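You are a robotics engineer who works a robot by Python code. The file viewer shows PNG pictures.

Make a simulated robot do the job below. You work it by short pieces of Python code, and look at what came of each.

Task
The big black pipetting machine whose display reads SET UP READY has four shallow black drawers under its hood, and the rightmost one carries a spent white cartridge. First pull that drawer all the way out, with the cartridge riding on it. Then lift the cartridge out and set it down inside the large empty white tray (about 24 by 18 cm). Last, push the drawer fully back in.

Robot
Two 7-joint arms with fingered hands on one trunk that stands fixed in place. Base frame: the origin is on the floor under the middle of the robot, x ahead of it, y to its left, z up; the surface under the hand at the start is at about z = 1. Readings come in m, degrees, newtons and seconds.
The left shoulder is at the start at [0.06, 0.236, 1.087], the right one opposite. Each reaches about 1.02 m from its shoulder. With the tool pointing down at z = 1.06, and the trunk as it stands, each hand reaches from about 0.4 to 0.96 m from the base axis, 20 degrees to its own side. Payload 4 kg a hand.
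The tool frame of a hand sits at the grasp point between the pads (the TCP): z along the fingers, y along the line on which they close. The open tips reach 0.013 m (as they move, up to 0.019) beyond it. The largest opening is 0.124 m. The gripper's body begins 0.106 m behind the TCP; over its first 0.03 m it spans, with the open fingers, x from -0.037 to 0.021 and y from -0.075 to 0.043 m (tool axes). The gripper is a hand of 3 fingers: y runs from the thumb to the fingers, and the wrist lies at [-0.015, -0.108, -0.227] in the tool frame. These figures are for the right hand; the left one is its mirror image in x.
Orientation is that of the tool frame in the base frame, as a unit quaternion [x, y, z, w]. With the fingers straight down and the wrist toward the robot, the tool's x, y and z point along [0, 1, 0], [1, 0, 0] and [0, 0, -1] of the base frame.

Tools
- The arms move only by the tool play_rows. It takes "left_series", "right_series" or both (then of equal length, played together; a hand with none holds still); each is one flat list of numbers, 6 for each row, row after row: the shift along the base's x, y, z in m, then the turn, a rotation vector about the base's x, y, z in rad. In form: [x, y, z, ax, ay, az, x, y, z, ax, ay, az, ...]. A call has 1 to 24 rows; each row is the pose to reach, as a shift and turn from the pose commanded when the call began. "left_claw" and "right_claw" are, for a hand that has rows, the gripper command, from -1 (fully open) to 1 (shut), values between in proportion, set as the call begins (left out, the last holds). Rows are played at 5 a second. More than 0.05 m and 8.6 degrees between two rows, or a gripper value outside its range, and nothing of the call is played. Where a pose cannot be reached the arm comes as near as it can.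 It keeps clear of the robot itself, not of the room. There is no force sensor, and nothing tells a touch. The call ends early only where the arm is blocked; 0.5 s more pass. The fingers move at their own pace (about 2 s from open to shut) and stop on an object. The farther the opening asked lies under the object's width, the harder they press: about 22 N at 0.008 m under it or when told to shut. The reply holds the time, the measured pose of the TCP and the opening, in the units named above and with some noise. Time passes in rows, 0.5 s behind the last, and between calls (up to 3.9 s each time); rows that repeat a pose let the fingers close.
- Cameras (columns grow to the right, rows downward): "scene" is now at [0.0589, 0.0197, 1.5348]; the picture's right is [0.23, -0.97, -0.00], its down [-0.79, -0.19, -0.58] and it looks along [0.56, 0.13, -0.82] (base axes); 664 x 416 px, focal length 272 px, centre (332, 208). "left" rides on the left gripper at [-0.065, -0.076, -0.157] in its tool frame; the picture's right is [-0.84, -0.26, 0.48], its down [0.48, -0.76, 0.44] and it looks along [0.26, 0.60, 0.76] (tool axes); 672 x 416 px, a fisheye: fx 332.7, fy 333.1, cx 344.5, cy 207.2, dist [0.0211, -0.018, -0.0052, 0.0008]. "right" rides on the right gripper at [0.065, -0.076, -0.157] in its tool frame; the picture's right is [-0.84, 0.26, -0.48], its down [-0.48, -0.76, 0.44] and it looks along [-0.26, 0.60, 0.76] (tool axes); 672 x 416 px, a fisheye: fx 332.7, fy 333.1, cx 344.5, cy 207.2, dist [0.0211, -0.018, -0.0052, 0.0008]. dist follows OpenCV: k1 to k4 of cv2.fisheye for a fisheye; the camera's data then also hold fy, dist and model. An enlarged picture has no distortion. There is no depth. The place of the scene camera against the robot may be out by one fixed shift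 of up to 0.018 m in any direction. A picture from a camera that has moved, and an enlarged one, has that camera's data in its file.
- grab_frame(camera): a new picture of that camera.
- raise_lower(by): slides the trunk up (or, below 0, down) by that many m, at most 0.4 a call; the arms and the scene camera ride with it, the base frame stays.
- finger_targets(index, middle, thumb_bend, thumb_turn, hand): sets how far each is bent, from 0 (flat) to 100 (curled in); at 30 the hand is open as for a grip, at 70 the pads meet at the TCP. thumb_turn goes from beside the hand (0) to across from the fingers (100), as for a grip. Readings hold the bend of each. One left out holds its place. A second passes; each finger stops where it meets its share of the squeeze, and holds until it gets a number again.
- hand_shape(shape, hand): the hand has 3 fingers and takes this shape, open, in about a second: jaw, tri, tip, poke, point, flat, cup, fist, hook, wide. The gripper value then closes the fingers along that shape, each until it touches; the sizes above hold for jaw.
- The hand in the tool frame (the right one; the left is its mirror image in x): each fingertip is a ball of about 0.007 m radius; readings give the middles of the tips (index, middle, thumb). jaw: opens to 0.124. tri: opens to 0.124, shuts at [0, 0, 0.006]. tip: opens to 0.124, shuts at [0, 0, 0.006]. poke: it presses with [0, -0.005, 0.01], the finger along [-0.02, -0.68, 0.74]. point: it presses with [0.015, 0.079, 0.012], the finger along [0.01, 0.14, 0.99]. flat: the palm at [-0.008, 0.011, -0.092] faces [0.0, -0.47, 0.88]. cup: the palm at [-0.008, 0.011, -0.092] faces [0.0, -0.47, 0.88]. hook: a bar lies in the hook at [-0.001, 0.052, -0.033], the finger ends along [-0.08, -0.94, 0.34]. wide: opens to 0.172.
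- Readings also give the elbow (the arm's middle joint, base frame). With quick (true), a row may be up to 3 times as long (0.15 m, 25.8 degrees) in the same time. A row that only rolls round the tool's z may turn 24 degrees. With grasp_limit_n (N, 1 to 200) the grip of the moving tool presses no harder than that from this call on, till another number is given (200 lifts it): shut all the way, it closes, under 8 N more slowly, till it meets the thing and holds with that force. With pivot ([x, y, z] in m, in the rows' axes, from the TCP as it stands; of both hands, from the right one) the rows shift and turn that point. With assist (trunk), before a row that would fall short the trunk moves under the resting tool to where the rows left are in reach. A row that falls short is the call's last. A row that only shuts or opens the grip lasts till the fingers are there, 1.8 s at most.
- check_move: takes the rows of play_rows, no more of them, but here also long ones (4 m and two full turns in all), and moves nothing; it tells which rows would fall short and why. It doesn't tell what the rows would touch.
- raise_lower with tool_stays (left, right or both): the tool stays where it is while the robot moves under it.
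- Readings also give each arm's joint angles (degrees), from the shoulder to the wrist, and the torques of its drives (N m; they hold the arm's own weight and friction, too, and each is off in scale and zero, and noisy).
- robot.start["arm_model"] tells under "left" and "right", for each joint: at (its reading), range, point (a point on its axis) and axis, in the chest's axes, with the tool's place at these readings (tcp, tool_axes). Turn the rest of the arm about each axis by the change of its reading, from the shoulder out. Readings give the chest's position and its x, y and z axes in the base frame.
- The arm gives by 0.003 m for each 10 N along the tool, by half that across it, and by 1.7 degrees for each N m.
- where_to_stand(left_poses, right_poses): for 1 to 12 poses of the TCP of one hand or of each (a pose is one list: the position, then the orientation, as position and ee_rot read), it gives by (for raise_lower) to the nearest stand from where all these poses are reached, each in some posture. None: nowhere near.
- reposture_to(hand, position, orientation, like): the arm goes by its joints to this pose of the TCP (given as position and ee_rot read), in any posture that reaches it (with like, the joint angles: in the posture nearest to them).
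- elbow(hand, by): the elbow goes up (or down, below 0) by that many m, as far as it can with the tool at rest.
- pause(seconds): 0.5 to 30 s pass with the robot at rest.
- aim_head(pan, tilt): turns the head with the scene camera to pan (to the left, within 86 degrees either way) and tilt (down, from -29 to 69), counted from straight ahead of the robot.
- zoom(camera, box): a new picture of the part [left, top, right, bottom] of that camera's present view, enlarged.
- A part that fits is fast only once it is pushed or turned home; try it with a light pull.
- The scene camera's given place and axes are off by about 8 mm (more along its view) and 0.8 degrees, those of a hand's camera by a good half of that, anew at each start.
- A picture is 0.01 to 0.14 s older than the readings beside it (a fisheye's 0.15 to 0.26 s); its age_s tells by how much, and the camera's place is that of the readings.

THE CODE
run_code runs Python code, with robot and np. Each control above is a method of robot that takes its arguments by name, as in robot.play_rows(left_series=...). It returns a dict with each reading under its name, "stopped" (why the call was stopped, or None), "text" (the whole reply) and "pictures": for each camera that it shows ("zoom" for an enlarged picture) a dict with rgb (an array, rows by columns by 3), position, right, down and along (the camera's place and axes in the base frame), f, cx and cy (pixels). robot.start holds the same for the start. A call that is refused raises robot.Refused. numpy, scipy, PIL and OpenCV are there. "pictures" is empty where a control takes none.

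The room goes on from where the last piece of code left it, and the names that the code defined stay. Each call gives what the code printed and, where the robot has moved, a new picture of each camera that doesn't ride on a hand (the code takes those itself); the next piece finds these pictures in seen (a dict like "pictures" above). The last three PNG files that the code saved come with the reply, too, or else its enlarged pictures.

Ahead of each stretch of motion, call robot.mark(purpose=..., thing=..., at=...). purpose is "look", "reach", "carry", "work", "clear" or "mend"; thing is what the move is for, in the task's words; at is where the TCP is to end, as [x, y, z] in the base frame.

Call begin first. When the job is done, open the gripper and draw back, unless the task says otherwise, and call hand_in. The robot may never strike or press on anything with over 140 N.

Request:
begin()

```text
The code runs in /workdir/runs/start0.
t: 0.0
left_position: [0.6186, 0.0898, 1.2167]
left_ee_rot: [0.708, 0.706, -0.001, -0.001]
left_finger_gap: 0.1235
left_shape: jaw
left_bend: [30.0, 30.0, 30.0, 98.0]
left_fingertips: [[-0.0076, 0.0687, 0.0054], [0.0094, 0.0683, 0.0048], [-0.0004, -0.0689, 0.0023]]
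left_joint angles: [-27.4, 15.8, 1.4, 92.7, -42.5, 52.2, 42.9]
left_joint torques: [-6.16, -13.57, 2.82, -10.92, -0.27, -0.43, 0.0]
left_elbow: [0.1867, 0.3025, 1.4607]
right_position: [0.5521, -0.3181, 1.2387]
right_ee_rot: [0.707, 0.707, -0.001, -0.001]
right_finger_gap: 0.1238
right_shape: jaw
right_bend: [30.0, 30.0, 30.0, 98.0]
right_fingertips: [[0.0084, 0.0685, 0.0047], [-0.0087, 0.0687, 0.0044], [-0.0001, -0.0691, 0.0018]]
right_joint angles: [0.9, -3.9, 6.4, 101.3, -25.8, 48.2, 10.2]
right_joint torques: [-3.56, -9.49, 3.85, -8.32, -0.05, -0.72, -0.03]
right_elbow: [0.0718, -0.3686, 1.4652]
trunk travel left (down, up): [-0.45, 0.14]
chest position: [0.0009, -0.0006, 1.0861]
chest axes: [[1.0, -0.0004, -0.0014], [0.0004, 1.0, 0.0004], [0.0014, -0.0004, 1.0]]
head pan, tilt: [13.2, 54.5]
at 0 s; pictures: scene
```

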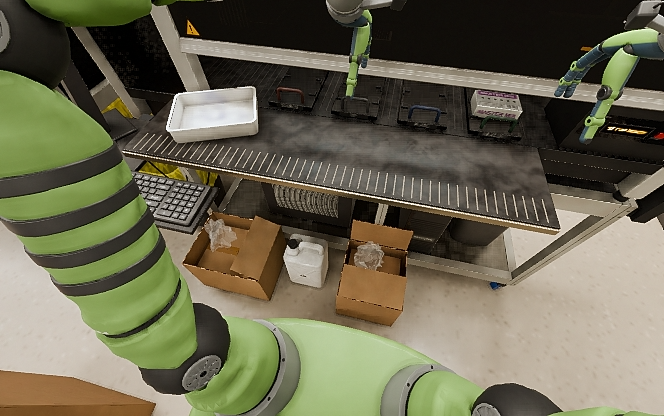

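```python
import numpy as np, cv2
from PIL import Image
print(robot.start.keys())
s=robot.start['pictures']['scene']
print({k:v for k,v in s.items() if k!='rgb'})
z1=robot.zoom(camera='scene',box=[440,70,560,150])
print(z1['text'])
l=robot.grab_frame(camera='left'); r=robot.grab_frame(camera='right')
Image.fromarray(z1['pictures']['zoom']['rgb']).save('z1.png')
Image.fromarray(l['pictures']['left']['rgb']).save('l.png')
Image.fromarray(r['pictures']['right']['rgb']).save('r.png')
print({k:v for k,v in r['pictures']['right'].items() if k!='rgb'})
print(robot.start['arm_model'])
```

```text
dict_keys(['stopped', 'text', 't', 'left_position', 'left_ee_rot', 'left_finger_gap', 'left_shape', 'left_bend', 'left_fingertips', 'left_joint angles', 'left_joint torques', 'left_elbow', 'right_position', 'right_ee_rot', 'right_finger_gap', 'right_shape', 'right_bend', 'right_fingertips', 'right_joint angles', 'right_joint torques', 'right_elbow', 'trunk travel left (down, up)', 'chest position', 'chest axes', 'head pan, tilt', 'pictures', 'arm_model'])
{'position': array([0.0589, 0.0197, 1.5348]), 'right': array([ 2.282e-01, -9.736e-01, -7.000e-04]), 'down': array([-0.7939, -0.1857, -0.579 ]), 'along': array([ 0.5635,  0.1327, -0.8154]), 'f': 271.9, 'cx': 332.0, 'cy': 208.0, 'age_s': 0.036}
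5.20 times; it has an f, cx and cy of its own
{'position': array([ 0.4772, -0.2539,  1.3957]), 'right': array([ 0.257 , -0.8372,  0.4829]), 'down': array([-0.7603, -0.4835, -0.4338]), 'along': array([ 0.5966, -0.2556, -0.7607]), 'f': 332.7, 'cx': 344.5, 'cy': 207.2, 'fy': 333.1, 'dist': array([ 0.0211, -0.018 , -0.0052,  0.0008]), 'model': 'fisheye', 'age_s': 0.171}
{'left': {'at': [-27.44, 15.78, 1.35, 92.7, -42.52, 52.21, 42.94], 'range': [[-129.0, 129.0], [-84.0, 118.0], [-147.0, 147.0], [2.0, 147.0], [-164.0, 164.0], [-115.0, 115.0], [-172.0, 172.0]], 'point': [[0.0587, 0.177, -0.1614], [0.0584, 0.2361, 0.0003], [0.0871, 0.2614, 0.1132], [0.187, 0.2998, 0.3731], [0.2967, 0.2431, 0.3936], [0.5066, 0.107, 0.3584], [0.5488, 0.107, 0.3026]], 'axis': [[-0.0014, 0.3433, 0.9392], [0.4612, 0.8336, -0.304], [-0.2401, -0.2126, -0.9472], [0.4813, 0.8213, -0.3063], [-0.8308, 0.5388, 0.1393], [0.5436, 0.732, 0.4107], [-0.6034, 0.0007, 0.7975]], 'slides': [False, False, False, False, False, False, False], 'tcp': [0.6146, 0.0918, 0.1319], 'tool_axes': [[0.0005, 1.0, -0.0005], [1.0, -0.0005, 0.0019], [0.0019, -0.0005, -1.0]]}, 'right': {'at': [0.9, -3.9, 6.37, 101.32, -25.77, 48.23, 10.23], 'range': [[-129.0, 129.0], [-84.0, 118.0], [-147.0, 147.0], [2.0, 147.0], [-164.0, 164.0], [-115.0, 115.0], [-172.0, 172.0]], 'point': [[0.0587, -0.1762, -0.1612], [0.0584, -0.2351, 0.0005], [0.0502, -0.2758, 0.1123], [0.0699, -0.368, 0.3771], [0.1922, -0.3649, 0.4034], [0.4416, -0.3315, 0.3811], [0.4838, -0.3315, 0.3253]], 'axis': [[0.0014, 0.3425, -0.9395], [0.0152, 0.9394, 0.3425], [-0.0693, -0.3407, 0.9376], [-0.0957, 0.9378, 0.3337], [0.9873, 0.1322, -0.0884], [-0.1414, 0.9841, -0.1075], [0.6034, -0.0004, -0.7975]], 'slides': [False, False, False, False, False, False, False], 'tcp': [0.5496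, -0.3165, 0.1546], 'tool_axes': [[0.0002, 1.0, -0.0004], [1.0, -0.0002, 0.0019], [0.0019, -0.0004, -1.0]]}}
at 0 s; pictures: z1.png, l.png, r.png
```

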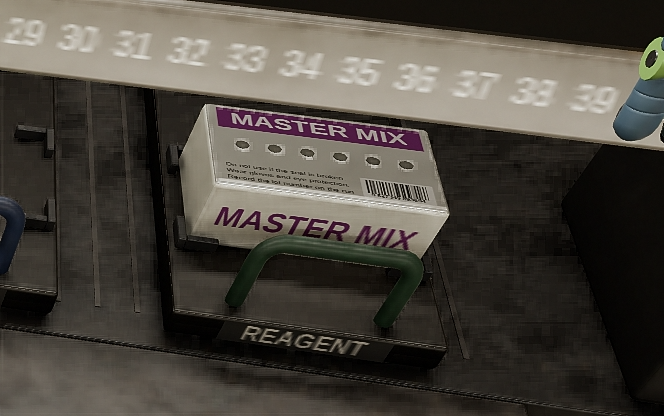

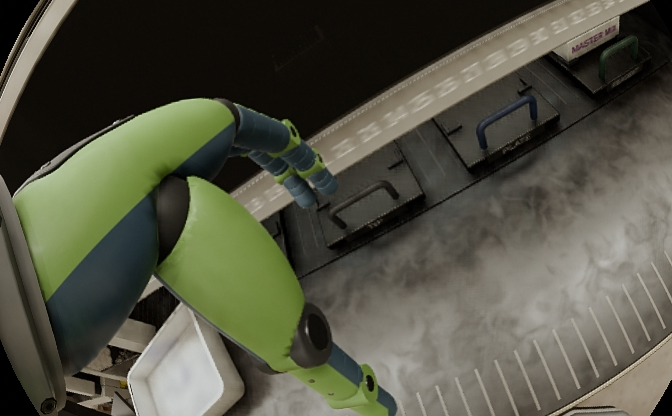

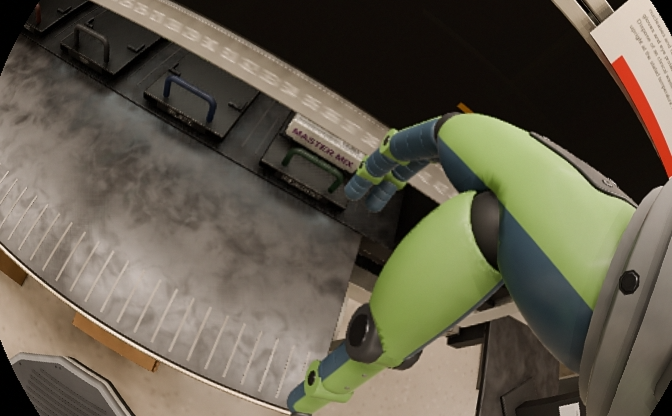

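```python
def cam(p): return {k:v for k,v in p.items() if k!='rgb'}
def Z(camera,box,name=None):
    z=robot.zoom(camera=camera,box=box)['pictures']['zoom']
    if name: Image.fromarray(z['rgb']).save(name)
    return z
def bright(z,name,g=0.6):
    a=(255*(z['rgb']/255.)**g).astype(np.uint8); Image.fromarray(a).save(name)
zs=z1['pictures']['zoom']
zr=Z('right',[245,95,385,225]); bright(zr,'zr.png')
zl=Z('left',[540,0,672,110]); bright(zl,'zl.png')
bright(zs,'zs.png')
for z in (zs,zr,zl): print(cam(z), z['rgb'].shape)
```

```text
{'position': array([0.0589, 0.0197, 1.5348]), 'right': array([ 2.282e-01, -9.736e-01, -7.000e-04]), 'down': array([-0.7939, -0.1857, -0.579 ]), 'along': array([ 0.5635,  0.1327, -0.8154]), 'f': 1413.8, 'cx': -541.6, 'cy': 717.6, 'age_s': 0.036} (416, 664, 3)
{'position': array([ 0.4772, -0.2539,  1.3957]), 'right': array([ 0.257 , -0.8372,  0.4829]), 'down': array([-0.7603, -0.4835, -0.4338]), 'along': array([ 0.5966, -0.2556, -0.7607]), 'f': 1504.1, 'cx': 481.0, 'cy': 565.3, 'age_s': 0.171} (672, 672, 3)
{'position': array([0.5421, 0.0268, 1.3752]), 'right': array([-0.2577, -0.8366, -0.4835]), 'down': array([-0.7607,  0.4842, -0.4323]), 'along': array([ 0.5958,  0.2564, -0.7612]), 'f': 372.4, 'cx': -126.8, 'cy': 798.5, 'age_s': 0.214} (672, 672, 3)
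at 0 s; pictures: zr.png, zl.png, zs.png
```

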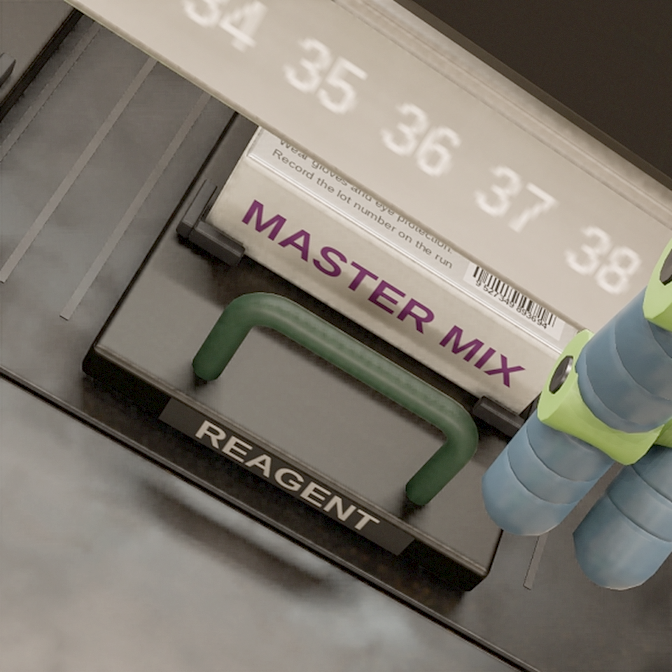

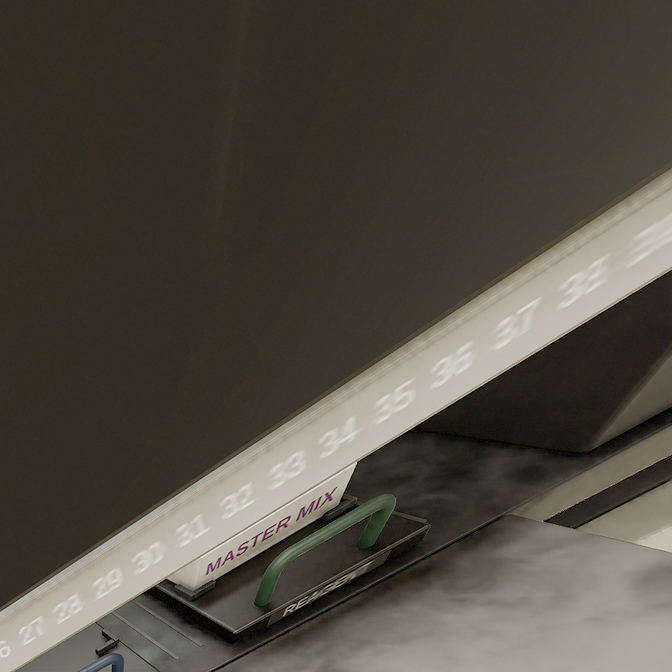

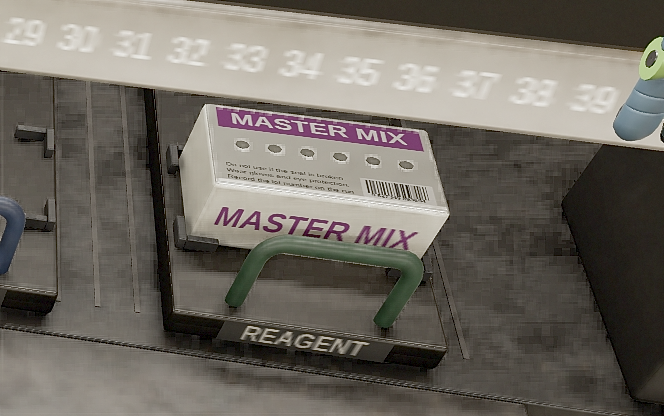

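```python
def ray(p,u,v):
    if p.get('model')=='fisheye':
        K=np.array([[p['f'],0,p['cx']],[0,p['fy'],p['cy']],[0,0,1]])
        x,y=cv2.fisheye.undistortPoints(np.array([[[u,v]]],float),K,np.array(p['dist']))[0,0]
    else:
        x=(u-p['cx'])/p['f']; y=(v-p['cy'])/p['f']
    d=x*np.array(p['right'])+y*np.array(p['down'])+np.array(p['along'])
    return np.array(p['position']),d/np.linalg.norm(d)
def tri(*obs):
    A=np.zeros((3,3));b=np.zeros(3);R=[]
    for p,u,v in obs:
        o,d=ray(p,u,v);M=np.eye(3)-np.outer(d,d);A+=M;b+=M@o;R.append((o,M))
    X=np.linalg.solve(A,b)
    return X.round(4),[round(float(np.linalg.norm(M@(X-o))),4) for o,M in R]
def onz(p,u,v,z):
    o,d=ray(p,u,v);return (o+d*(z-o[2])/d[2]).round(4)
def proj(p,X):
    d=np.array(X)-p['position'];c=np.array([d@p['right'],d@p['down'],d@p['along']])
    if p.get('model')=='fisheye':
        K=np.array([[p['f'],0,p['cx']],[0,p['fy'],p['cy']],[0,0,1]])
        return cv2.fisheye.distortPoints(np.array([[c[:2]/c[2]]]),K,np.array(p['dist']))[0,0]
    return np.array([p['cx']+p['f']*c[0]/c[2],p['cy']+p['f']*c[1]/c[2]])
pts={
'legL':[(zs,234,303),(zr,205,374),(zl,262,602)],
'legR':[(zs,384,324),(zr,417,498),(zl,366,545)],
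'drawerFL_top':[(zs,167,314),(zr,95,347),(zl,235,632)],
'drawerFR_top':[(zs,446,349),(zr,486,574),(zl,430,523)],
'M_left_bottom':[(zs,215,224),(zr,241,224),(zl,207,575)],
'X_right_bot':[(zs,414,253),(zr,513,389),(zl,335,501)],
'cartFL':[(zs,216,183),(zr,247,158)],
'n35':[(zs,359,72),(zr,322,78),(zl,395,400)],
'n38':[(zs,537,94),(zr,604,262),(zl,584,281)],
'barL':[(zs,272,246),(zr,250,308),(zl,278,563)],
'barR':[(zs,412,263),(zr,464,431),(zl,385,502)],
}
for k,v in pts.items(): print(k,tri(*v),[tri(v[i],v[j])[0] for i,j in ((0,1),(0,2),(1,2)) if j<len(v)])
zt=Z('scene',[150,70,280,160]); bright(zt,'zt.png',0.9)
zt2=Z('left',[110,280,260,416]); bright(zt2,'zt2.png',0.9)
zw=Z('scene',[400,30,664,250]); bright(zw,'zw.png',0.6)
```

```text
legL (array([ 0.7893, -0.2665,  1.0199]), [0.0105, 0.0083, 0.0041]) [array([ 0.8009, -0.2677,  1.0075]), array([ 0.7768, -0.253 ,  1.0356]), array([ 0.7908, -0.2737,  1.0153])]
legR (array([ 0.7858, -0.344 ,  1.0232]), [0.0101, 0.0086, 0.0031]) [array([ 0.7955, -0.3471,  1.0128]), array([ 0.7757, -0.3295,  1.0361]), array([ 0.789 , -0.3533,  1.0167])]
drawerFL_top (array([ 0.7777, -0.2333,  1.0163]), [0.0122, 0.0078, 0.0058]) [array([ 0.7953, -0.2337,  0.9979]), array([ 0.7627, -0.2193,  1.0344]), array([ 0.7776, -0.2405,  1.0145])]
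drawerFR_top (array([ 0.7714, -0.3741,  1.0249]), [0.0104, 0.0088, 0.0041]) [array([ 0.7803, -0.3776,  1.0141]), array([ 0.7633, -0.3601,  1.0361]), array([ 0.7747, -0.3841,  1.0191])]
M_left_bottom (array([ 0.8397, -0.2536,  1.0342]), [0.0104, 0.0078, 0.0043]) [array([ 0.857 , -0.2551,  1.0189]), array([ 0.8218, -0.2387,  1.0524]), array([ 0.841 , -0.2603,  1.0304])]
X_right_bot (array([ 0.836 , -0.359 ,  1.0365]), [0.009, 0.0072, 0.0025]) [array([ 0.8531, -0.3648,  1.0219]), array([ 0.8229, -0.3438,  1.0493]), array([ 0.8394, -0.3673,  1.0313])]
cartFL (array([ 0.8631, -0.2464,  1.0408]), [0.0079, 0.0079]) [array([ 0.8631, -0.2464,  1.0408])]
n35 (array([ 0.7475, -0.2505,  1.1796]), [0.0107, 0.0084, 0.0057]) [array([ 0.7718, -0.2537,  1.1612]), array([ 0.7333, -0.2349,  1.1922]), array([ 0.7477, -0.2576,  1.1783])]
n38 (array([ 0.7451, -0.3243,  1.1812]), [0.0099, 0.0086, 0.0046]) [array([ 0.7687, -0.3327,  1.1632]), array([ 0.7354, -0.3093,  1.1903]), array([ 0.7472, -0.3328,  1.1786])]
barL (array([ 0.7886, -0.2679,  1.0586]), [0.009, 0.0077, 0.0036]) [array([ 0.7987, -0.2691,  1.0483]), array([ 0.7775, -0.2558,  1.0718]), array([ 0.7899, -0.2742,  1.0545])]
barR (array([ 0.7864, -0.3395,  1.0617]), [0.0109, 0.0091, 0.0029]) [array([ 0.801 , -0.3443,  1.0482]), array([ 0.7738, -0.3228,  1.0754]), array([ 0.79  , -0.3496,  1.0552])]
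at 0 s; pictures: zt.png, zt2.png, zw.png
```

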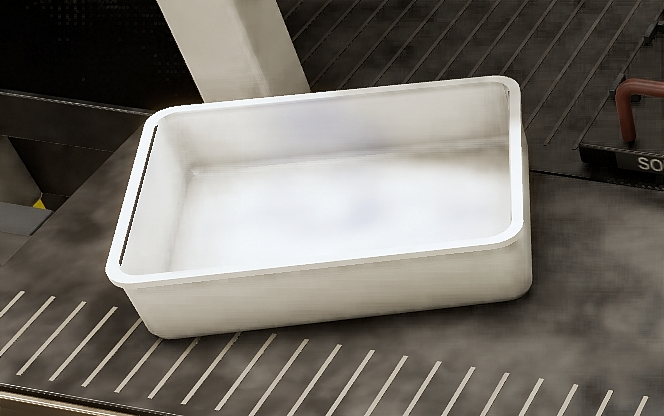

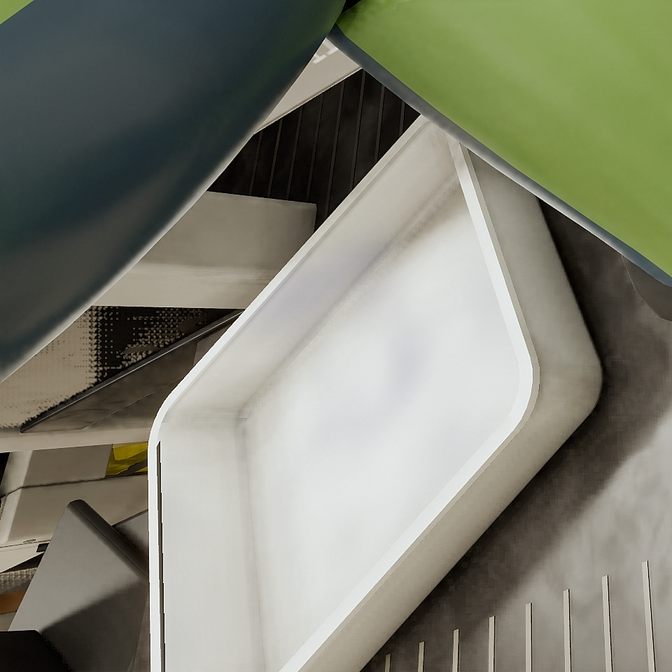

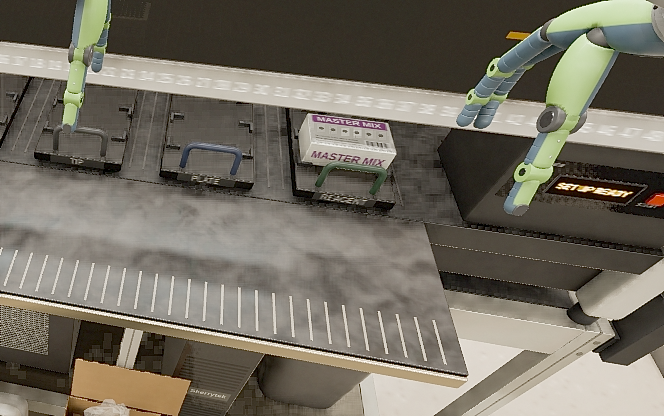

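```python
from scipy.spatial.transform import Rotation as Rot
st=robot.start
def tips(rd,h):
    R=Rot.from_quat(rd[h+'_ee_rot']);return np.array(rd[h+'_position'])+R.apply(np.array(rd[h+'_fingertips']))
def draw(z,P,name,g=0.7,rad=0.007):
    a=np.ascontiguousarray((255*(z['rgb']/255.)**g).astype(np.uint8))
    for X in P:
        u=proj(z,X); d=(np.array(X)-z['position'])@z['along']
        cv2.circle(a,(int(round(u[0])),int(round(u[1]))),max(2,int(round(z['f']*rad/d))),(255,0,0),1)
        print(name,u.round(1),round(z['f']*rad/d,1))
    Image.fromarray(a).save(name)
za=Z('scene',[540,10,664,150]); draw(za,tips(st,'right'),'a.png')
zb=Z('scene',[310,0,420,110]); draw(zb,tips(st,'left'),'b.png')
zc=Z('right',[320,110,440,230]); draw(zc,tips(st,'right'),'c.png')
```

```text
a.png [377.6 260.2] 10.9
a.png [407.  263.1] 11.0
a.png [465.2 400.5] 12.9
b.png [343.4 256.3] 11.5
b.png [315.8 252.3] 11.5
b.png [290.2 378.2] 13.2
c.png [177.2 452.6] 55.6
c.png [289.6 516.6] 54.6
c.png [-133.7 1750. ] 88.2
at 0 s; pictures: a.png, b.png, c.png
```

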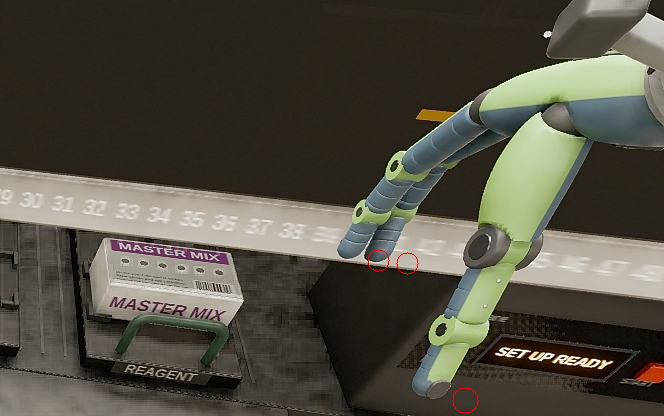

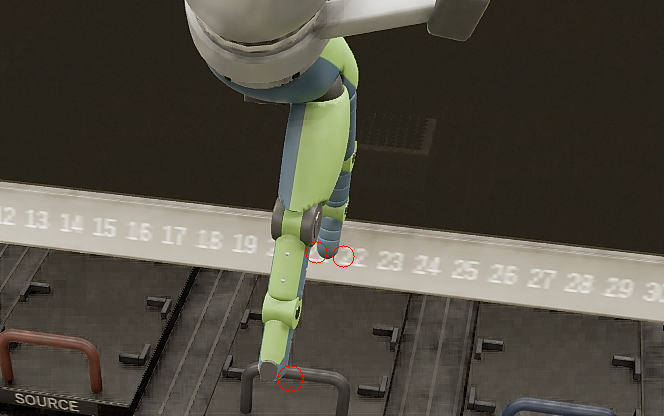

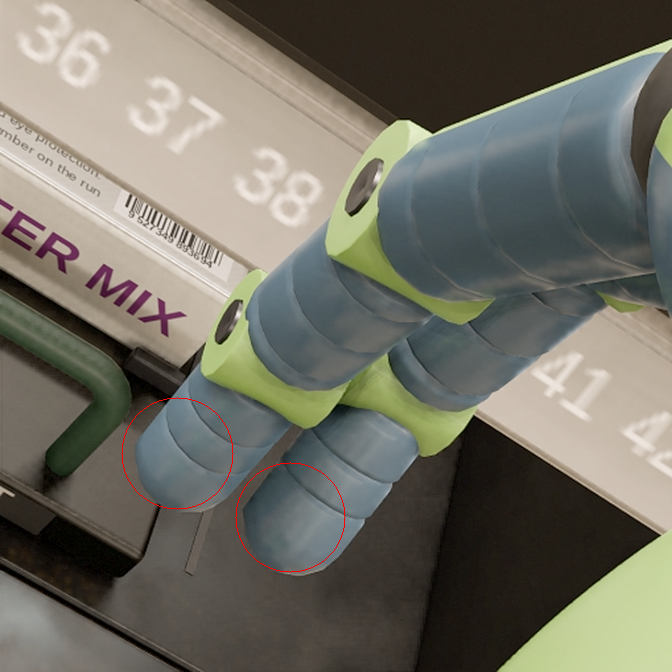

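```python
zd=Z('left',[260,110,380,230]); draw(zd,tips(st,'left'),'a.png')
ze=Z('left',[430,70,570,190]); bright(ze,'b.png')
zf=Z('right',[130,30,270,150]); bright(zf,'c.png')
```

```text
a.png [442.1 445.8] 55.4
a.png [330.4 511.5] 54.5
a.png [ 765.  1721.3] 87.4
at 0 s; pictures: a.png, b.png, c.png
```

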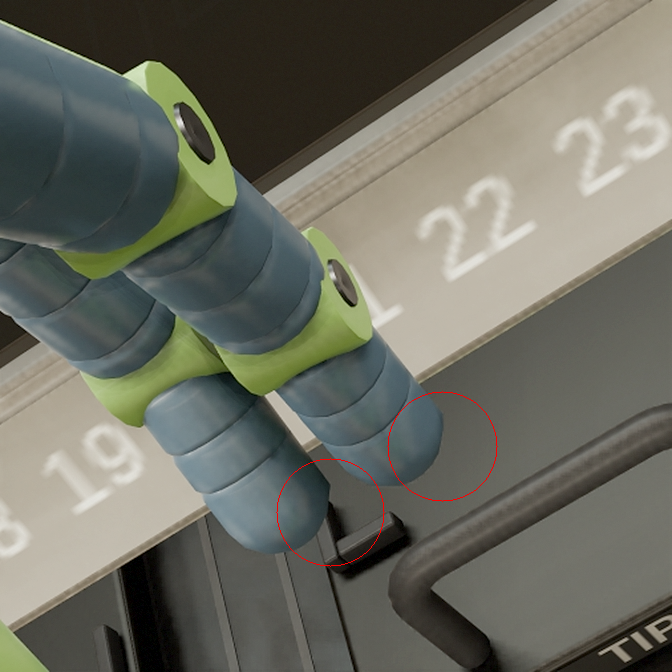

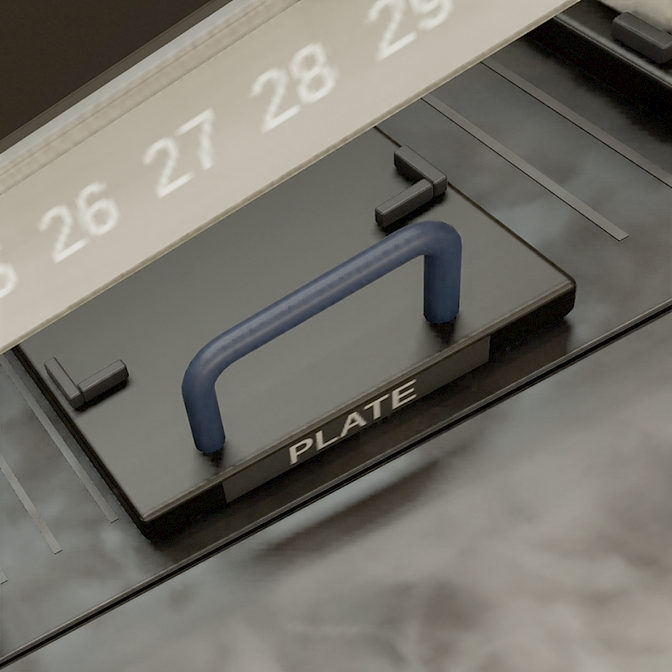

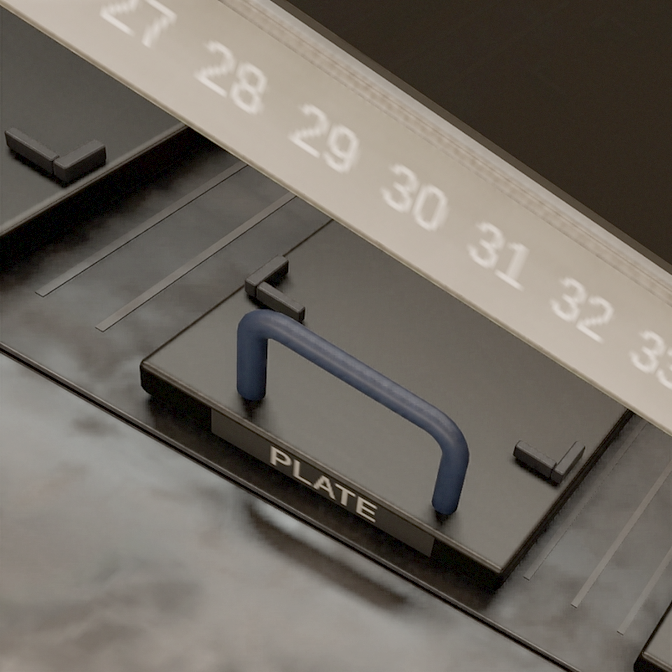

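```python
zg=Z('scene',[330,60,460,145]); bright(zg,'a.png')
zh=Z('left',[300,130,440,260]); bright(zh,'b.png')
zi=Z('right',[30,0,170,100]); bright(zi,'c.png')
```

```text
at 0 s; pictures: a.png, b.png, c.png
```

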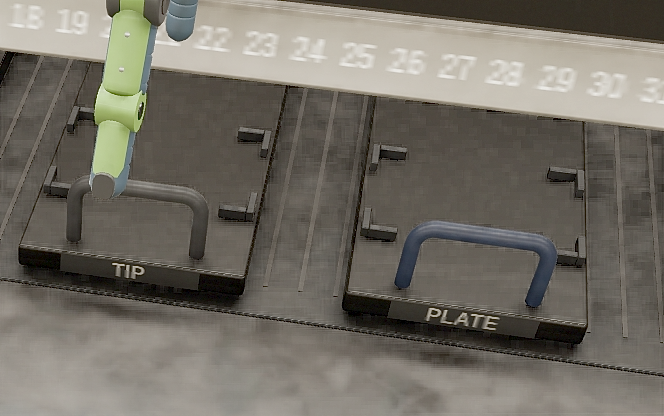

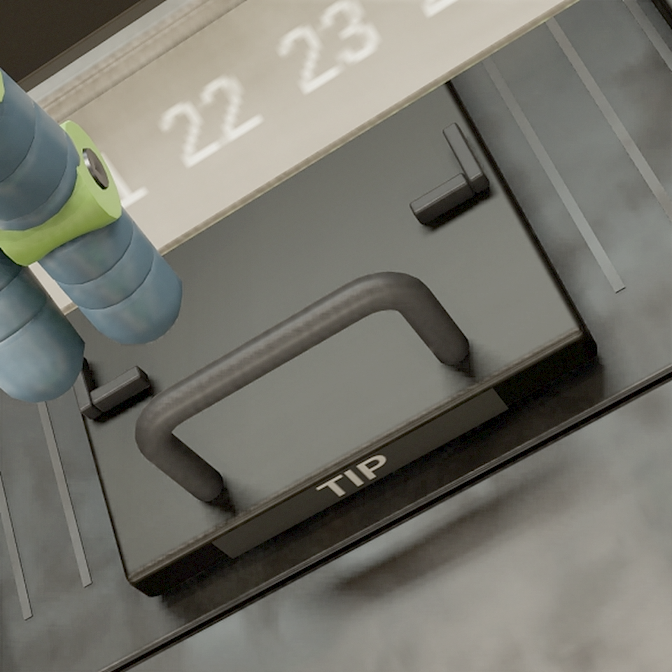

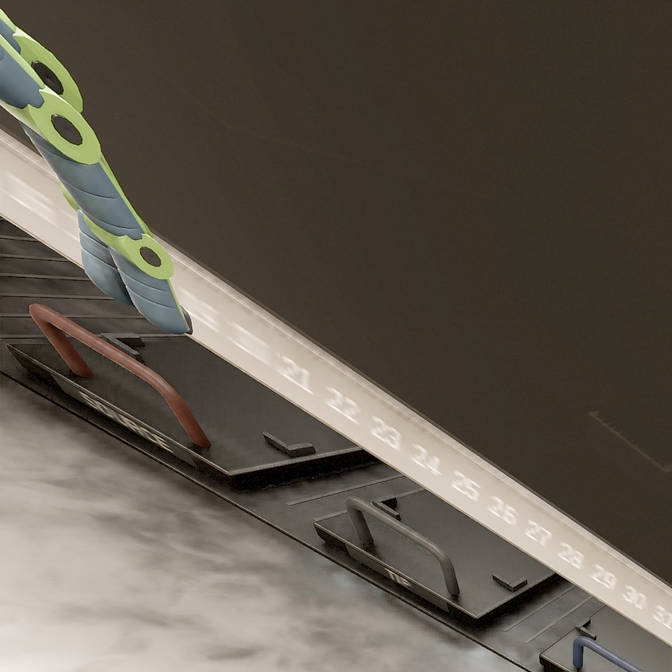

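```python
from scipy.optimize import least_squares
CN={id(x):n for x,n in ((zs,'scene'),(za,'scene'),(zb,'scene'),(zg,'scene'),(zt,'scene'),(zw,'scene'),(zr,'right'),(zc,'right'),(zf,'right'),(zi,'right'),(zl,'left'),(zd,'left'),(ze,'left'),(zh,'left'),(zt2,'left'))}
def corr(p,c):
    q=dict(p);B=np.array([p['right'],p['down'],p['along']]).T
    q['position']=np.array(p['position'])+B@c[:3]
    B2=B@Rot.from_rotvec(c[3:]).as_matrix()
    q['right'],q['down'],q['along']=B2.T
    return q
P=dict(pts)
del P['barL'],P['barR'],P['cartFL']
P.update({
'pl_legL':[(zg,402,285),(ze,210,447),(zf,252,394)],
'pl_legR':[(zg,533,303),(ze,441,315),(zf,445,509)],
'pl_lab_BL':[(zg,388,317),(ze,227,502),(zf,212,433)],
'pl_lab_BR':[(zg,534,336),(ze,490,362),(zf,432,557)],
'pl_FL':[(zg,346,290),(ze,142,521),(zf,143,363)],
'pl_FR':[(zg,586,326),(ze,574,284),(zf,500,572)],
'n28':[(zg,504,73),(ze,292,86),(zf,231,80)],
'n27':[(zg,456,68),(ze,183,154)],
'n22':[(zg,213,39),(zh,211,120),(zi,343,405)],
'n23':[(zg,260,45),(zh,329,46),(zi,386,434)],
'line1':[(zg,301,291),(zh,620,290),(zf,38,294),(ze,57,551)],
'line2':[(zg,333,295),(zf,100,329),(ze,114,520)],
'line3':[(zg,625,337),(ze,622,238),(zf,575,605)],
'tp_legR':[(zg,197,256),(zh,455,353),(zi,453,594)],
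'tp_legL':[(zg,73,239),(zh,209,489),(zi,367,542)],
})
tR=tips(st,'right');tL=tips(st,'left')
known=[(za,350,248,tR[0]),(za,378,251,tR[1]),(za,429,384,tR[2]),
(zb,328,246,tL[0]),(zb,274,366,tL[2]),
(zc,188,458,tR[0]),(zc,298,520,tR[1]),(zd,388,432,tL[0]),(zd,274,499,tL[1]),(zi,167,312,tL[0])]
names=list(P);X0=np.array([tri(*P[k])[0] for k in names])
cams=['scene','left','right']
def res(x):
    C={n:x[6*i:6*i+6] for i,n in enumerate(cams)};X=x[18:].reshape(-1,3);r=[]
    for k,Xk in zip(names,X):
        for p,u,v in P[k]:
            q=corr(p,C[CN[id(p)]]);r+=list((proj(q,Xk)-[u,v])/3.0)
    for p,u,v,Xk in known:
        q=corr(p,C[CN[id(p)]]);d=np.linalg.norm(Xk-p['position'])
        r+=list((proj(q,Xk)-[u,v])/(p['f']*0.0015/d))
    for n in cams:
        sp,sr=(0.011,0.01) if n=='scene' else (0.004,0.006)
        r+=list(C[n][:3]/sp)+list(C[n][3:]/sr)
    return np.array(r)
sol=least_squares(res,np.r_[np.zeros(18),X0.ravel()],loss='soft_l1')
C={n:sol.x[6*i:6*i+6] for i,n in enumerate(cams)}
for n in cams: print(n,C[n][:3].round(4),np.degrees(C[n][3:]).round(2))
print(np.abs(sol.fun).max(), np.sqrt((sol.fun**2).mean()))
for k,X in zip(names,sol.x[18:].reshape(-1,3)): print(k,X.round(4))
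def cc(p,n=None): return corr(p,C[n or CN[id(p)]])
def T(*obs): return tri(*[(cc(p),u,v) for p,u,v in obs])
for k in ('barL','barR','cartFL'): print(k,T(*pts[k]))
```

```text
scene [ 0.0099  0.0099 -0.0142] [-0.22 -0.22  0.06]
left [0.0065 0.0025 0.0063] [0.05 0.11 0.1 ]
right [-0.0012 -0.0002 -0.0046] [-0.03 -0.02 -0.18]
13.271299498640891 1.619159827114911
legL [ 0.7858 -0.271   1.0154]
legR [ 0.786  -0.3514  1.0151]
drawerFL_top [ 0.7748 -0.2377  1.0119]
drawerFR_top [ 0.7725 -0.3829  1.0153]
M_left_bottom [ 0.8353 -0.2575  1.0313]
X_right_bot [ 0.8373 -0.366   1.0297]
n35 [ 0.7443 -0.2549  1.1761]
n38 [ 0.7457 -0.3314  1.1752]
pl_legL [ 0.7872 -0.06    1.0144]
pl_legR [ 0.7874 -0.1407  1.0142]
pl_lab_BL [ 0.7705 -0.0554  1.0025]
pl_lab_BR [ 0.7702 -0.1456  1.0026]
pl_FL [ 0.7732 -0.0272  1.0148]
pl_FR [ 0.7724 -0.1727  1.0148]
n28 [ 0.7452 -0.079   1.1759]
n27 [ 0.7461 -0.0547  1.1756]
n22 [0.7449 0.0705 1.1767]
n23 [0.7452 0.0458 1.1762]
line1 [0.7829 0.0188 1.0061]
line2 [ 0.7679 -0.017   1.0272]
line3 [ 0.7901 -0.202   0.9981]
tp_legR [0.786  0.0698 1.0162]
tp_legL [0.7877 0.151  1.015 ]
barL (array([ 0.7857, -0.2725,  1.0543]), [0.0017, 0.0012, 0.001])
barR (array([ 0.7868, -0.3468,  1.0542]), [0.0009, 0.0007, 0.001])
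cartFL (array([ 0.8388, -0.2486,  1.0545]), [0.0002, 0.0002])
at 0 s; pictures: none, as the robot has not moved
```

```python
P['line1']=[(zg,301,291),(zf,38,294),(ze,57,551)]
P['line2']=[(zg,333,295),(zf,100,329),(ze,114,520)]
for k in ('line1','line2','line3'): print(k,[onz(cc(p),u,v,1.0) for p,u,v in P[k]])
del P['line1'],P['line2'],P['line3']
names=list(P);X0=np.array([tri(*P[k])[0] for k in names])
sol=least_squares(res,np.r_[np.zeros(18),X0.ravel()],loss='soft_l1')
C={n:sol.x[6*i:6*i+6] for i,n in enumerate(cams)}
for n in cams: print(n,C[n][:3].round(4),np.degrees(C[n][3:]).round(2))
print(np.abs(sol.fun).max(), np.sqrt((sol.fun**2).mean()))
for k,X in zip(names,sol.x[18:].reshape(-1,3)): print(k,X.round(4))
for k in ('barL','barR','cartFL'): print(k,T(*pts[k]))
def onx(p,u,v,x):
    o,d=ray(p,u,v);return (o+d*(x-o[0])/d[0]).round(4)
print('hood lower edge')
for x in (0.74,0.745,0.75):
    print(x,onx(cc(zs),100,83,x),onx(cc(zs),550,139,x),onx(cc(zr),150,56,x),onx(cc(zf),100,68,x),onx(cc(ze),300,165,x))
print('hood strip upper edge')
print(onx(cc(zs),400,21,0.745),onx(cc(zr),600,132,0.745),onx(cc(zf),500,146,0.745))
print('cart top',[onz(cc(zs),u,v,1.055) for u,v in ((216,183),(449,211),(428,130),(205,104))])
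print('table',[onz(cc(zw),u,v,1.0) for u,v in ((468,375),(425,224),(0,293))])
print('tray',T((zt,519,238),(zt2,533,400)),T((zt,150,112),(zt2,153,430)),T((zt,528,293),(zt2,600,392)),T((zt,192,170),(zt2,243,415)))
for z in (1.05,1.06): print([onz(cc(zt),u,v,z) for u,v in ((150,108),(518,74),(525,243),(100,285))])
```

```text
line1 [array([7.878e-01, 5.000e-04, 1.000e+00]), array([0.7882, 0.0234, 1.    ]), array([0.7892, 0.0012, 1.    ])]
line2 [array([ 0.7883, -0.0199,  1.    ]), array([7.887e-01, 5.000e-04, 1.000e+00]), array([ 0.7889, -0.0216,  1.    ])]
line3 [array([ 0.7874, -0.2011,  1.    ]), array([ 0.7885, -0.2008,  1.    ]), array([ 0.7891, -0.2023,  1.    ])]
scene [ 0.0101  0.0093 -0.0143] [-0.28 -0.23  0.06]
left [0.0065 0.0026 0.0066] [0.08 0.09 0.12]
right [-0.0012 -0.     -0.0046] [-0.02 -0.01 -0.16]
1.6601260406246001 0.4135681934107322
legL [ 0.7862 -0.2712  1.0148]
legR [ 0.7865 -0.3517  1.0145]
drawerFL_top [ 0.7753 -0.2378  1.0113]
drawerFR_top [ 0.773  -0.3832  1.0146]
M_left_bottom [ 0.8358 -0.2576  1.0307]
X_right_bot [ 0.8379 -0.3663  1.029 ]
n35 [ 0.7447 -0.255   1.1758]
n38 [ 0.7461 -0.3316  1.1748]
pl_legL [ 0.7876 -0.0598  1.014 ]
pl_legR [ 0.7878 -0.1406  1.0137]
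pl_lab_BL [ 0.7709 -0.0553  1.0021]
pl_lab_BR [ 0.7707 -0.1455  1.0021]
pl_FL [ 0.7736 -0.0271  1.0145]
pl_FR [ 0.7728 -0.1727  1.0143]
n28 [ 0.7454 -0.0789  1.1757]
n27 [ 0.7468 -0.0548  1.175 ]
n22 [0.7451 0.0706 1.1766]
n23 [0.7455 0.0459 1.176 ]
tp_legR [0.7867 0.07   1.0156]
tp_legL [0.7882 0.1513 1.0145]
barL (array([ 0.7862, -0.2726,  1.0538]), [0.0017, 0.0013, 0.001])
barR (array([ 0.7873, -0.3471,  1.0535]), [0.0008, 0.0007, 0.001])
cartFL (array([ 0.8394, -0.2487,  1.0539]), [0.0001, 0.0001])
hood lower edge
0.74 [ 0.74   -0.1453  1.1586] [ 0.74   -0.3467  1.1577] [ 0.74   -0.2207  1.158 ] [ 0.74   -0.0472  1.1585] [ 0.74   -0.076   1.1598]
0.745 [ 0.745  -0.1464  1.1558] [ 0.745  -0.3492  1.1549] [ 0.745  -0.2201  1.1534] [ 0.745  -0.0433  1.154 ] [ 0.745  -0.0785  1.1546]
0.75 [ 0.75   -0.1475  1.1531] [ 0.75   -0.3517  1.1522] [ 0.75   -0.2195  1.1489] [ 0.75   -0.0395  1.1495] [ 0.75   -0.0811  1.1493]
hood strip upper edge
[ 0.745  -0.2604  1.2004] [ 0.745  -0.3106  1.2048] [ 0.745  -0.1486  1.2058]
cart top [array([ 0.8377, -0.2481,  1.055 ]), array([ 0.8395, -0.3727,  1.055 ]), array([ 0.9198, -0.3732,  1.055 ]), array([ 0.9187, -0.2472,  1.055 ])]
table [array([ 0.4786, -0.4288,  1.    ]), array([ 0.7509, -0.429 ,  1.    ]), array([0.4749, 0.161 , 1.    ])]
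tray (array([0.6241, 0.3692, 1.0513]), [0.0007, 0.0007]) (array([0.6928, 0.6644, 1.0503]), [0.0011, 0.0011]) (array([0.627 , 0.3759, 1.0056]), [0.001, 0.001]) (array([0.6952, 0.6566, 1.0064]), [0.0, 0.0])
[array([0.6991, 0.6691, 1.05  ]), array([0.7937, 0.44  , 1.05  ]), array([0.6211, 0.3638, 1.05  ]), array([0.5272, 0.5967, 1.05  ])]
[array([0.6858, 0.6556, 1.06  ]), array([0.7785, 0.4311, 1.06  ]), array([0.6093, 0.3565, 1.06  ]), array([0.5174, 0.5847, 1.06  ])]
at 0 s; pictures: none, as the robot has not moved
```

```python
def ony(p,u,v,y):
    o,d=ray(p,u,v);return (o+d*(y-o[1])/d[1])
R0=Rot.from_quat(st['right_ee_rot']);p0=np.array(st['right_position'])
def tool(X): return R0.inv().apply(np.array(X)-p0).round(4)
print('PIP',tool(T((za,395,166),(zc,364,187))[0]),'DIP',tool(T((za,359,213),(zc,230,321))[0]))
rr=r['pictures']['right'];CN[id(rr)]='right'
print('MCP',T((za,480,103),(rr,444,128)),tool(T((za,480,103),(rr,444,128))[0]))
print('thumb j',T((za,480,245),(rr,357,332)),tool(T((za,480,245),(rr,357,332))[0]))
print('thumb ip',T((za,441,331),(rr,312,378)),tool(T((za,441,331),(rr,312,378))[0]))
for u,v in ((500,78),(540,62),(570,56),(620,56)): print(tool(ony(cc(za),u,v,p0[1]+0.008)))
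RD=Rot.from_matrix(np.array([[0,1,0],[1,0,0],[0,0,-1]]).T)
def ori(tilt=0,yaw=0,roll=0):
    return Rot.from_euler('z',yaw,degrees=True)*Rot.from_euler('x',roll,degrees=True)*Rot.from_euler('y',-tilt,degrees=True)*RD
print(ori(55).as_matrix().round(3))
cmd={h:(np.array(st[h+'_position']),RD) for h in ('left','right')}
def rows_of(h,poses):
    p,Rr=cmd[h];out=[]
    for q,Q in poses: out+=list(np.array(q)-p)+list((Q*Rr.inv()).as_rotvec())
    return [float(x) for x in out]
print(robot.check_move(right_series=rows_of('right',[([0.62,-0.311,1.12],ori(40)),([0.72,-0.311,1.06],ori(57)),([0.79,-0.311,1.054],ori(57)),([0.65,-0.311,1.054],ori(57)),([0.58,-0.311,1.054],ori(57)),([0.50,-0.311,1.054],ori(57))]))['text'])
for x in (0.6,0.66,0.7):
    print(x,robot.where_to_stand(left_poses=[[x,-0.311,1.035]+list(ori(0).as_quat()),[x,-0.311,1.13]+list(ori(0).as_quat()),[0.66,0.517,1.03]+list(ori(0,22).as_quat())])['text'])
print(robot.where_to_stand(right_poses=[[0.66,0.517,1.03]+list(ori(0,22).as_quat())])['text'])
```

```text
PIP [ 0.0188  0.0633 -0.0503] DIP [ 0.0162  0.0708 -0.0172]
MCP (array([ 0.5784, -0.2981,  1.3393]), [0.0013, 0.0013]) [ 0.02    0.026  -0.1007]
thumb j (array([ 0.506 , -0.3013,  1.3045]), [0.0001, 0.0001]) [ 0.0168 -0.0463 -0.0657]
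thumb ip (array([ 0.4921, -0.3079,  1.2638]), [0.0002, 0.0002]) [ 0.0102 -0.0601 -0.0249]
[ 0.008   0.0488 -0.1054]
[ 0.008   0.0281 -0.1211]
[ 0.008   0.0109 -0.1304]
[ 0.008  -0.0195 -0.142 ]
[[ 0.     0.574  0.819]
 [ 1.     0.     0.   ]
 [ 0.     0.819 -0.574]]
right hand would fall short: row 5, 6 (row 5: joint 4 at its end (1 is at the shoulder); short by 0.014 m and 0.0 degrees; the last pose is in reach with the trunk moved by -0.25 m; with assist the robot looks for a place from which the rows are in reach)
right fingertips at the last pose, as now bent (base frame): [[0.542, -0.302, 1.111], [0.542, -0.319, 1.111], [0.464, -0.31, 0.996]]
0.6 by: None
0.66 by: None
0.7 by: None
by: None
at 0 s; pictures: scene
```

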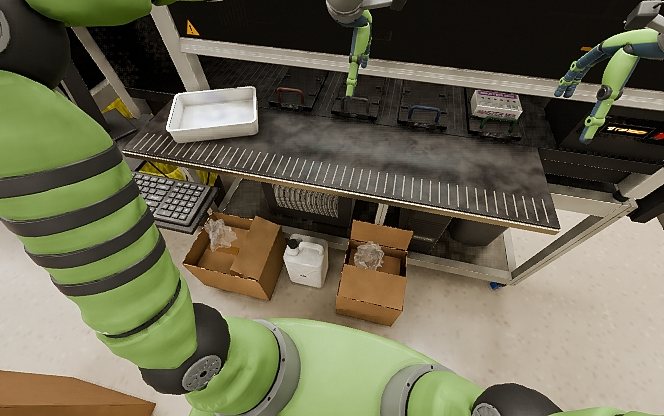

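```python
AM=st['arm_model']
chest0=np.array(st['chest position']);CA=np.array(st['chest axes']).T
def fk(h,q,dz=0,full=False):
    m=AM[h];Rm=np.eye(3);t=np.zeros(3);pts_=[]
    for i in range(7):
        a=np.array(m['axis'][i]);a=a/np.linalg.norm(a);pt=np.array(m['point'][i])
        pts_.append(Rm@pt+t)
        Ri=Rot.from_rotvec(a*np.radians(q[i]-m['at'][i])).as_matrix()
        t=t+Rm@(pt-Ri@pt);Rm=Rm@Ri
    p=Rm@np.array(m['tcp'])+t;Rt=Rm@np.array(m['tool_axes']).T
    o=chest0+[0,0,dz]
    if full: return o+CA@p,Rot.from_matrix(CA@Rt),[o+CA@x for x in pts_]
    return o+CA@p,Rot.from_matrix(CA@Rt)
def ik(h,p,Q,q0=None,dz=0,w=0.0002):
    m=AM[h];q0=np.array(m['at'] if q0 is None else q0,float);rg=np.array(m['range'])
    def f(q):
        a,B=fk(h,q,dz);return np.r_[a-p,0.3*(B*Q.inv()).as_rotvec(),w*np.radians(q-q0)]
    s=least_squares(f,np.clip(q0,rg[:,0]+.1,rg[:,1]-.1),bounds=(rg[:,0],rg[:,1]),x_scale=57.)
    return s.x.round(1),round(float(np.linalg.norm(s.fun[:6])),4),fk(h,s.x,dz,True)[2][3].round(3)
print(fk('left',AM['left']['at'])[0],fk('right',AM['right']['at'])[0])
for x in (0.6,0.66,0.7):
  for dz in (0,0.1):
    print('L cart',x,dz,ik('left',np.array([x,-0.311,1.035]),ori(0),dz=dz))
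print('L tray',ik('left',np.array([0.66,0.517,1.03]),ori(0,22)))
print('R tray',ik('right',np.array([0.66,0.47,1.03]),ori(0,22)))
print('R tray',ik('right',np.array([0.66,0.47,1.03]),ori(20,45)))
for P_ in ([[0.66,-0.311,1.035]+list(ori(0).as_quat())],[[0.62,-0.311,1.035]+list(ori(0).as_quat())],[[0.62,-0.311,1.12]+list(ori(0).as_quat())],[[0.66,0.517,1.03]+list(ori(0,22).as_quat())],[[0.64,-0.311,1.035]+list(ori(15).as_quat())],[[0.64,-0.311,1.035]+list(ori(30).as_quat())]):
    print(np.round(P_,2),robot.where_to_stand(left_poses=P_)['text'])
```

```text
[0.61572138 0.0909014  1.21717628] [ 0.55058984 -0.31738168  1.23980396]
L cart 0.6 0 (array([-53.3,  62.9,  -2.3,  59.2, -47.1,  57.4,  71.9]), 0.0, array([0.283, 0.006, 1.326]))
L cart 0.6 0.1 (array([-53.5,  67.9,  -5.7,  65.4, -50.1,  47.9,  80.2]), 0.0, array([ 0.29 , -0.013,  1.398]))
L cart 0.66 0 (array([-48.9,  71. ,  -1. ,  42.2, -44.8,  61.6,  62.3]), 0.0, array([ 0.315, -0.008,  1.274]))
L cart 0.66 0.1 (array([-48.4,  74.4,  -3.9,  50.7, -47.6,  51.5,  70.6]), 0.0, array([ 0.322, -0.016,  1.352]))
L cart 0.7 0 (array([-46.2,  84.5,   1.2,  14.2, -42.6,  71. ,  50.1]), 0.0, array([ 0.335, -0.036,  1.185]))
L cart 0.7 0.1 (array([-45.1,  81.3,  -2. ,  35.5, -45.5,  56.2,  62.3]), 0.0, array([ 0.342, -0.022,  1.303]))
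L tray (array([ 14.8,  19.9,  -6.8,  93.9, -33. ,  24.3,  20.5]), 0.0, array([0.224, 0.405, 1.409]))
R tray (array([-53.9,  89.3, -11.6,  11.7, -21.1,  57.1,  35.3]), 0.0543, array([0.3  , 0.073, 1.164]))
R tray (array([-48.9,  79.4,   3.5,  34.9, -34.8,  26.3,  21.9]), 0.0, array([0.319, 0.035, 1.222]))
[[ 0.66 -0.31  1.03  0.71  0.71  0.    0.  ]] by: 0.1
[[ 0.62 -0.31  1.03  0.71  0.71  0.    0.  ]] by: 0.1
[[ 0.62 -0.31  1.12  0.71  0.71  0.    0.  ]] by: None
[[0.66 0.52 1.03 0.56 0.83 0.   0.  ]] by: 0.0
[[ 0.64 -0.31  1.03  0.7   0.7   0.09  0.09]] by: 0.1
[[ 0.64 -0.31  1.03  0.68  0.68  0.18  0.18]] by: 0.0
at 0 s; pictures: scene
```

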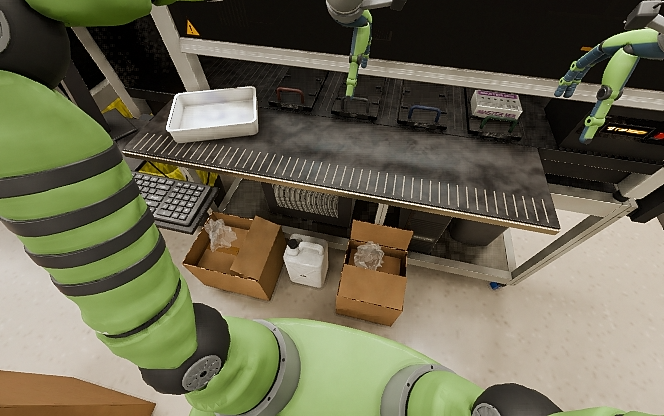

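```python
print(ori(0,0,-25).as_matrix().round(2))
for roll in (0,-15,-25,-35):
  for tilt in (0,10):
    print(roll,tilt,robot.check_move(left_series=rows_of('left',[([0.62,-0.1,1.15],ori(tilt,0,roll)),([0.63,-0.311,1.10],ori(tilt,0,roll)),([0.64,-0.311,1.035],ori(tilt,0,roll))]),right_series=rows_of('right',[([0.5,-0.55,1.2],ori(20))]*3))['text'].split('fingertips')[0])
for tilt in (57,50,45,40,30,20):
    for x in (0.6,0.56,0.52,0.48):
        q=ik('right',np.array([x,-0.311,1.054]),ori(tilt));print(tilt,x,q)
```

```text
[[ 0.    1.    0.  ]
 [ 0.91  0.   -0.42]
 [-0.42  0.   -0.91]]
0 0 every row is in reach
left 
0 10 every row is in reach
left 
-15 0 every row is in reach
left 
-15 10 every row is in reach
left 
-25 0 every row is in reach
left 
-25 10 every row is in reach
left 
-35 0 every row is in reach
left 
-35 10 every row is in reach
left 
57 0.6 (array([ 14.3,  16.1,  -1.9, 145.2, -18. , -76.1, -13.9]), 0.0, array([ 0.202, -0.399,  1.422]))
57 0.56 (array([  80.5,  118. ,  111.8,  147. ,   18.2,  -63.1, -148.1]), 0.0253, array([ 0.154, -0.502,  0.804]))
57 0.52 (array([ 96.3,  49.1,  85.5, 147. , -16.8, -49.8, -58.7]), 0.0587, array([ 0.065, -0.611,  1.224]))
57 0.48 (array([-115.1,   -8.9, -147. ,  147. ,  -45.2,  -66.9,   -4.5]), 0.0883, array([ 0.119, -0.44 ,  1.424]))
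50 0.6 (array([ 11.1,  11.5,  -3.1, 144.1, -14.7, -63.5, -13.5]), 0.0, array([ 0.174, -0.39 ,  1.437]))
50 0.56 (array([ 88.3,  33.8,  82.5, 147. ,  -4.4, -54.8, -51.4]), 0.018, array([ 0.105, -0.559,  1.317]))
50 0.52 (array([ 97.9,  22. ,  84.9, 147. , -14.9, -47.9, -33.2]), 0.0504, array([ 0.077, -0.508,  1.378]))
50 0.48 (array([105.1,  -6.9,  75.5, 147. , -42.2, -56.2,   9.8]), 0.0796, array([ 0.106, -0.346,  1.468]))
45 0.6 (array([  9.2,   8.8,  -3.4, 142.6, -12.1, -54.5, -13.9]), 0.0, array([ 0.157, -0.386,  1.444]))
45 0.56 (array([ 79.7,  11.7,  69. , 147. ,  -8.6, -51.7, -26.9]), 0.0094, array([ 0.112, -0.449,  1.42 ]))
45 0.52 (array([105.6,  -3.3,  86.6, 147. , -24.2, -48.5,  -3.3]), 0.0409, array([ 0.102, -0.363,  1.463]))
45 0.48 (array([ 94.9, -15.9,  65.9, 147. , -43.2, -51. ,  19.7]), 0.0695, array([ 0.103, -0.284,  1.481]))
40 0.6 (array([  7.4,   6.7,  -3.6, 140.7,  -9. , -45.5, -15.1]), 0.0, array([ 0.143, -0.382,  1.448]))
40 0.56 (array([  9.4,   2. ,  -3. , 146.8, -10.7, -47. , -14.8]), 0.0, array([ 0.111, -0.382,  1.455]))
40 0.52 (array([ 97.1, -14.8,  76. , 147. , -28.9, -45.9,  10.7]), 0.0294, array([ 0.108, -0.287,  1.48 ]))
40 0.48 (array([ 90.3, -21.2,  62.4, 147. , -45. , -45.6,  26.6]), 0.0574, array([ 0.095, -0.246,  1.484]))
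30 0.6 (array([  3.8,   4.3,  -4.4, 135.7,   0. , -28.4, -21.3]), 0.0, array([ 0.127, -0.378,  1.454]))
30 0.56 (array([  8.9,  -0.8,  -0.2, 141.8,  -1.5, -29.4, -20.6]), 0.0, array([ 0.092, -0.377,  1.459]))
30 0.52 (array([ 55.4,  -8.6,  42.2, 147. , -14.1, -30. ,  -6. ]), 0.0027, array([ 0.064, -0.334,  1.474]))
30 0.48 (array([ 84.3, -26.9,  59.1, 147. , -50.3, -36. ,  36.9]), 0.0296, array([ 0.077, -0.206,  1.484]))
20 0.6 (array([-10. ,   4.3, -16.2, 129.5,  21.4, -13.5, -40.1]), 0.0, array([ 0.127, -0.37 ,  1.457]))
20 0.56 (array([ 13.6,  -1.1,   7.2, 135.6,  21.4, -14.5, -41. ]), 0.0, array([ 0.091, -0.375,  1.46 ]))
20 0.52 (array([ 28.9,  -7.2,  20.4, 141.4,   8.7, -13.9, -27.9]), 0.0, array([ 0.054, -0.355,  1.468]))
20 0.48 (array([ 31.5, -13.7,  20.4, 146.8,  -6.9, -13.3, -12.2]), 0.0, array([ 0.017, -0.332,  1.472]))
at 0 s; pictures: scene
```

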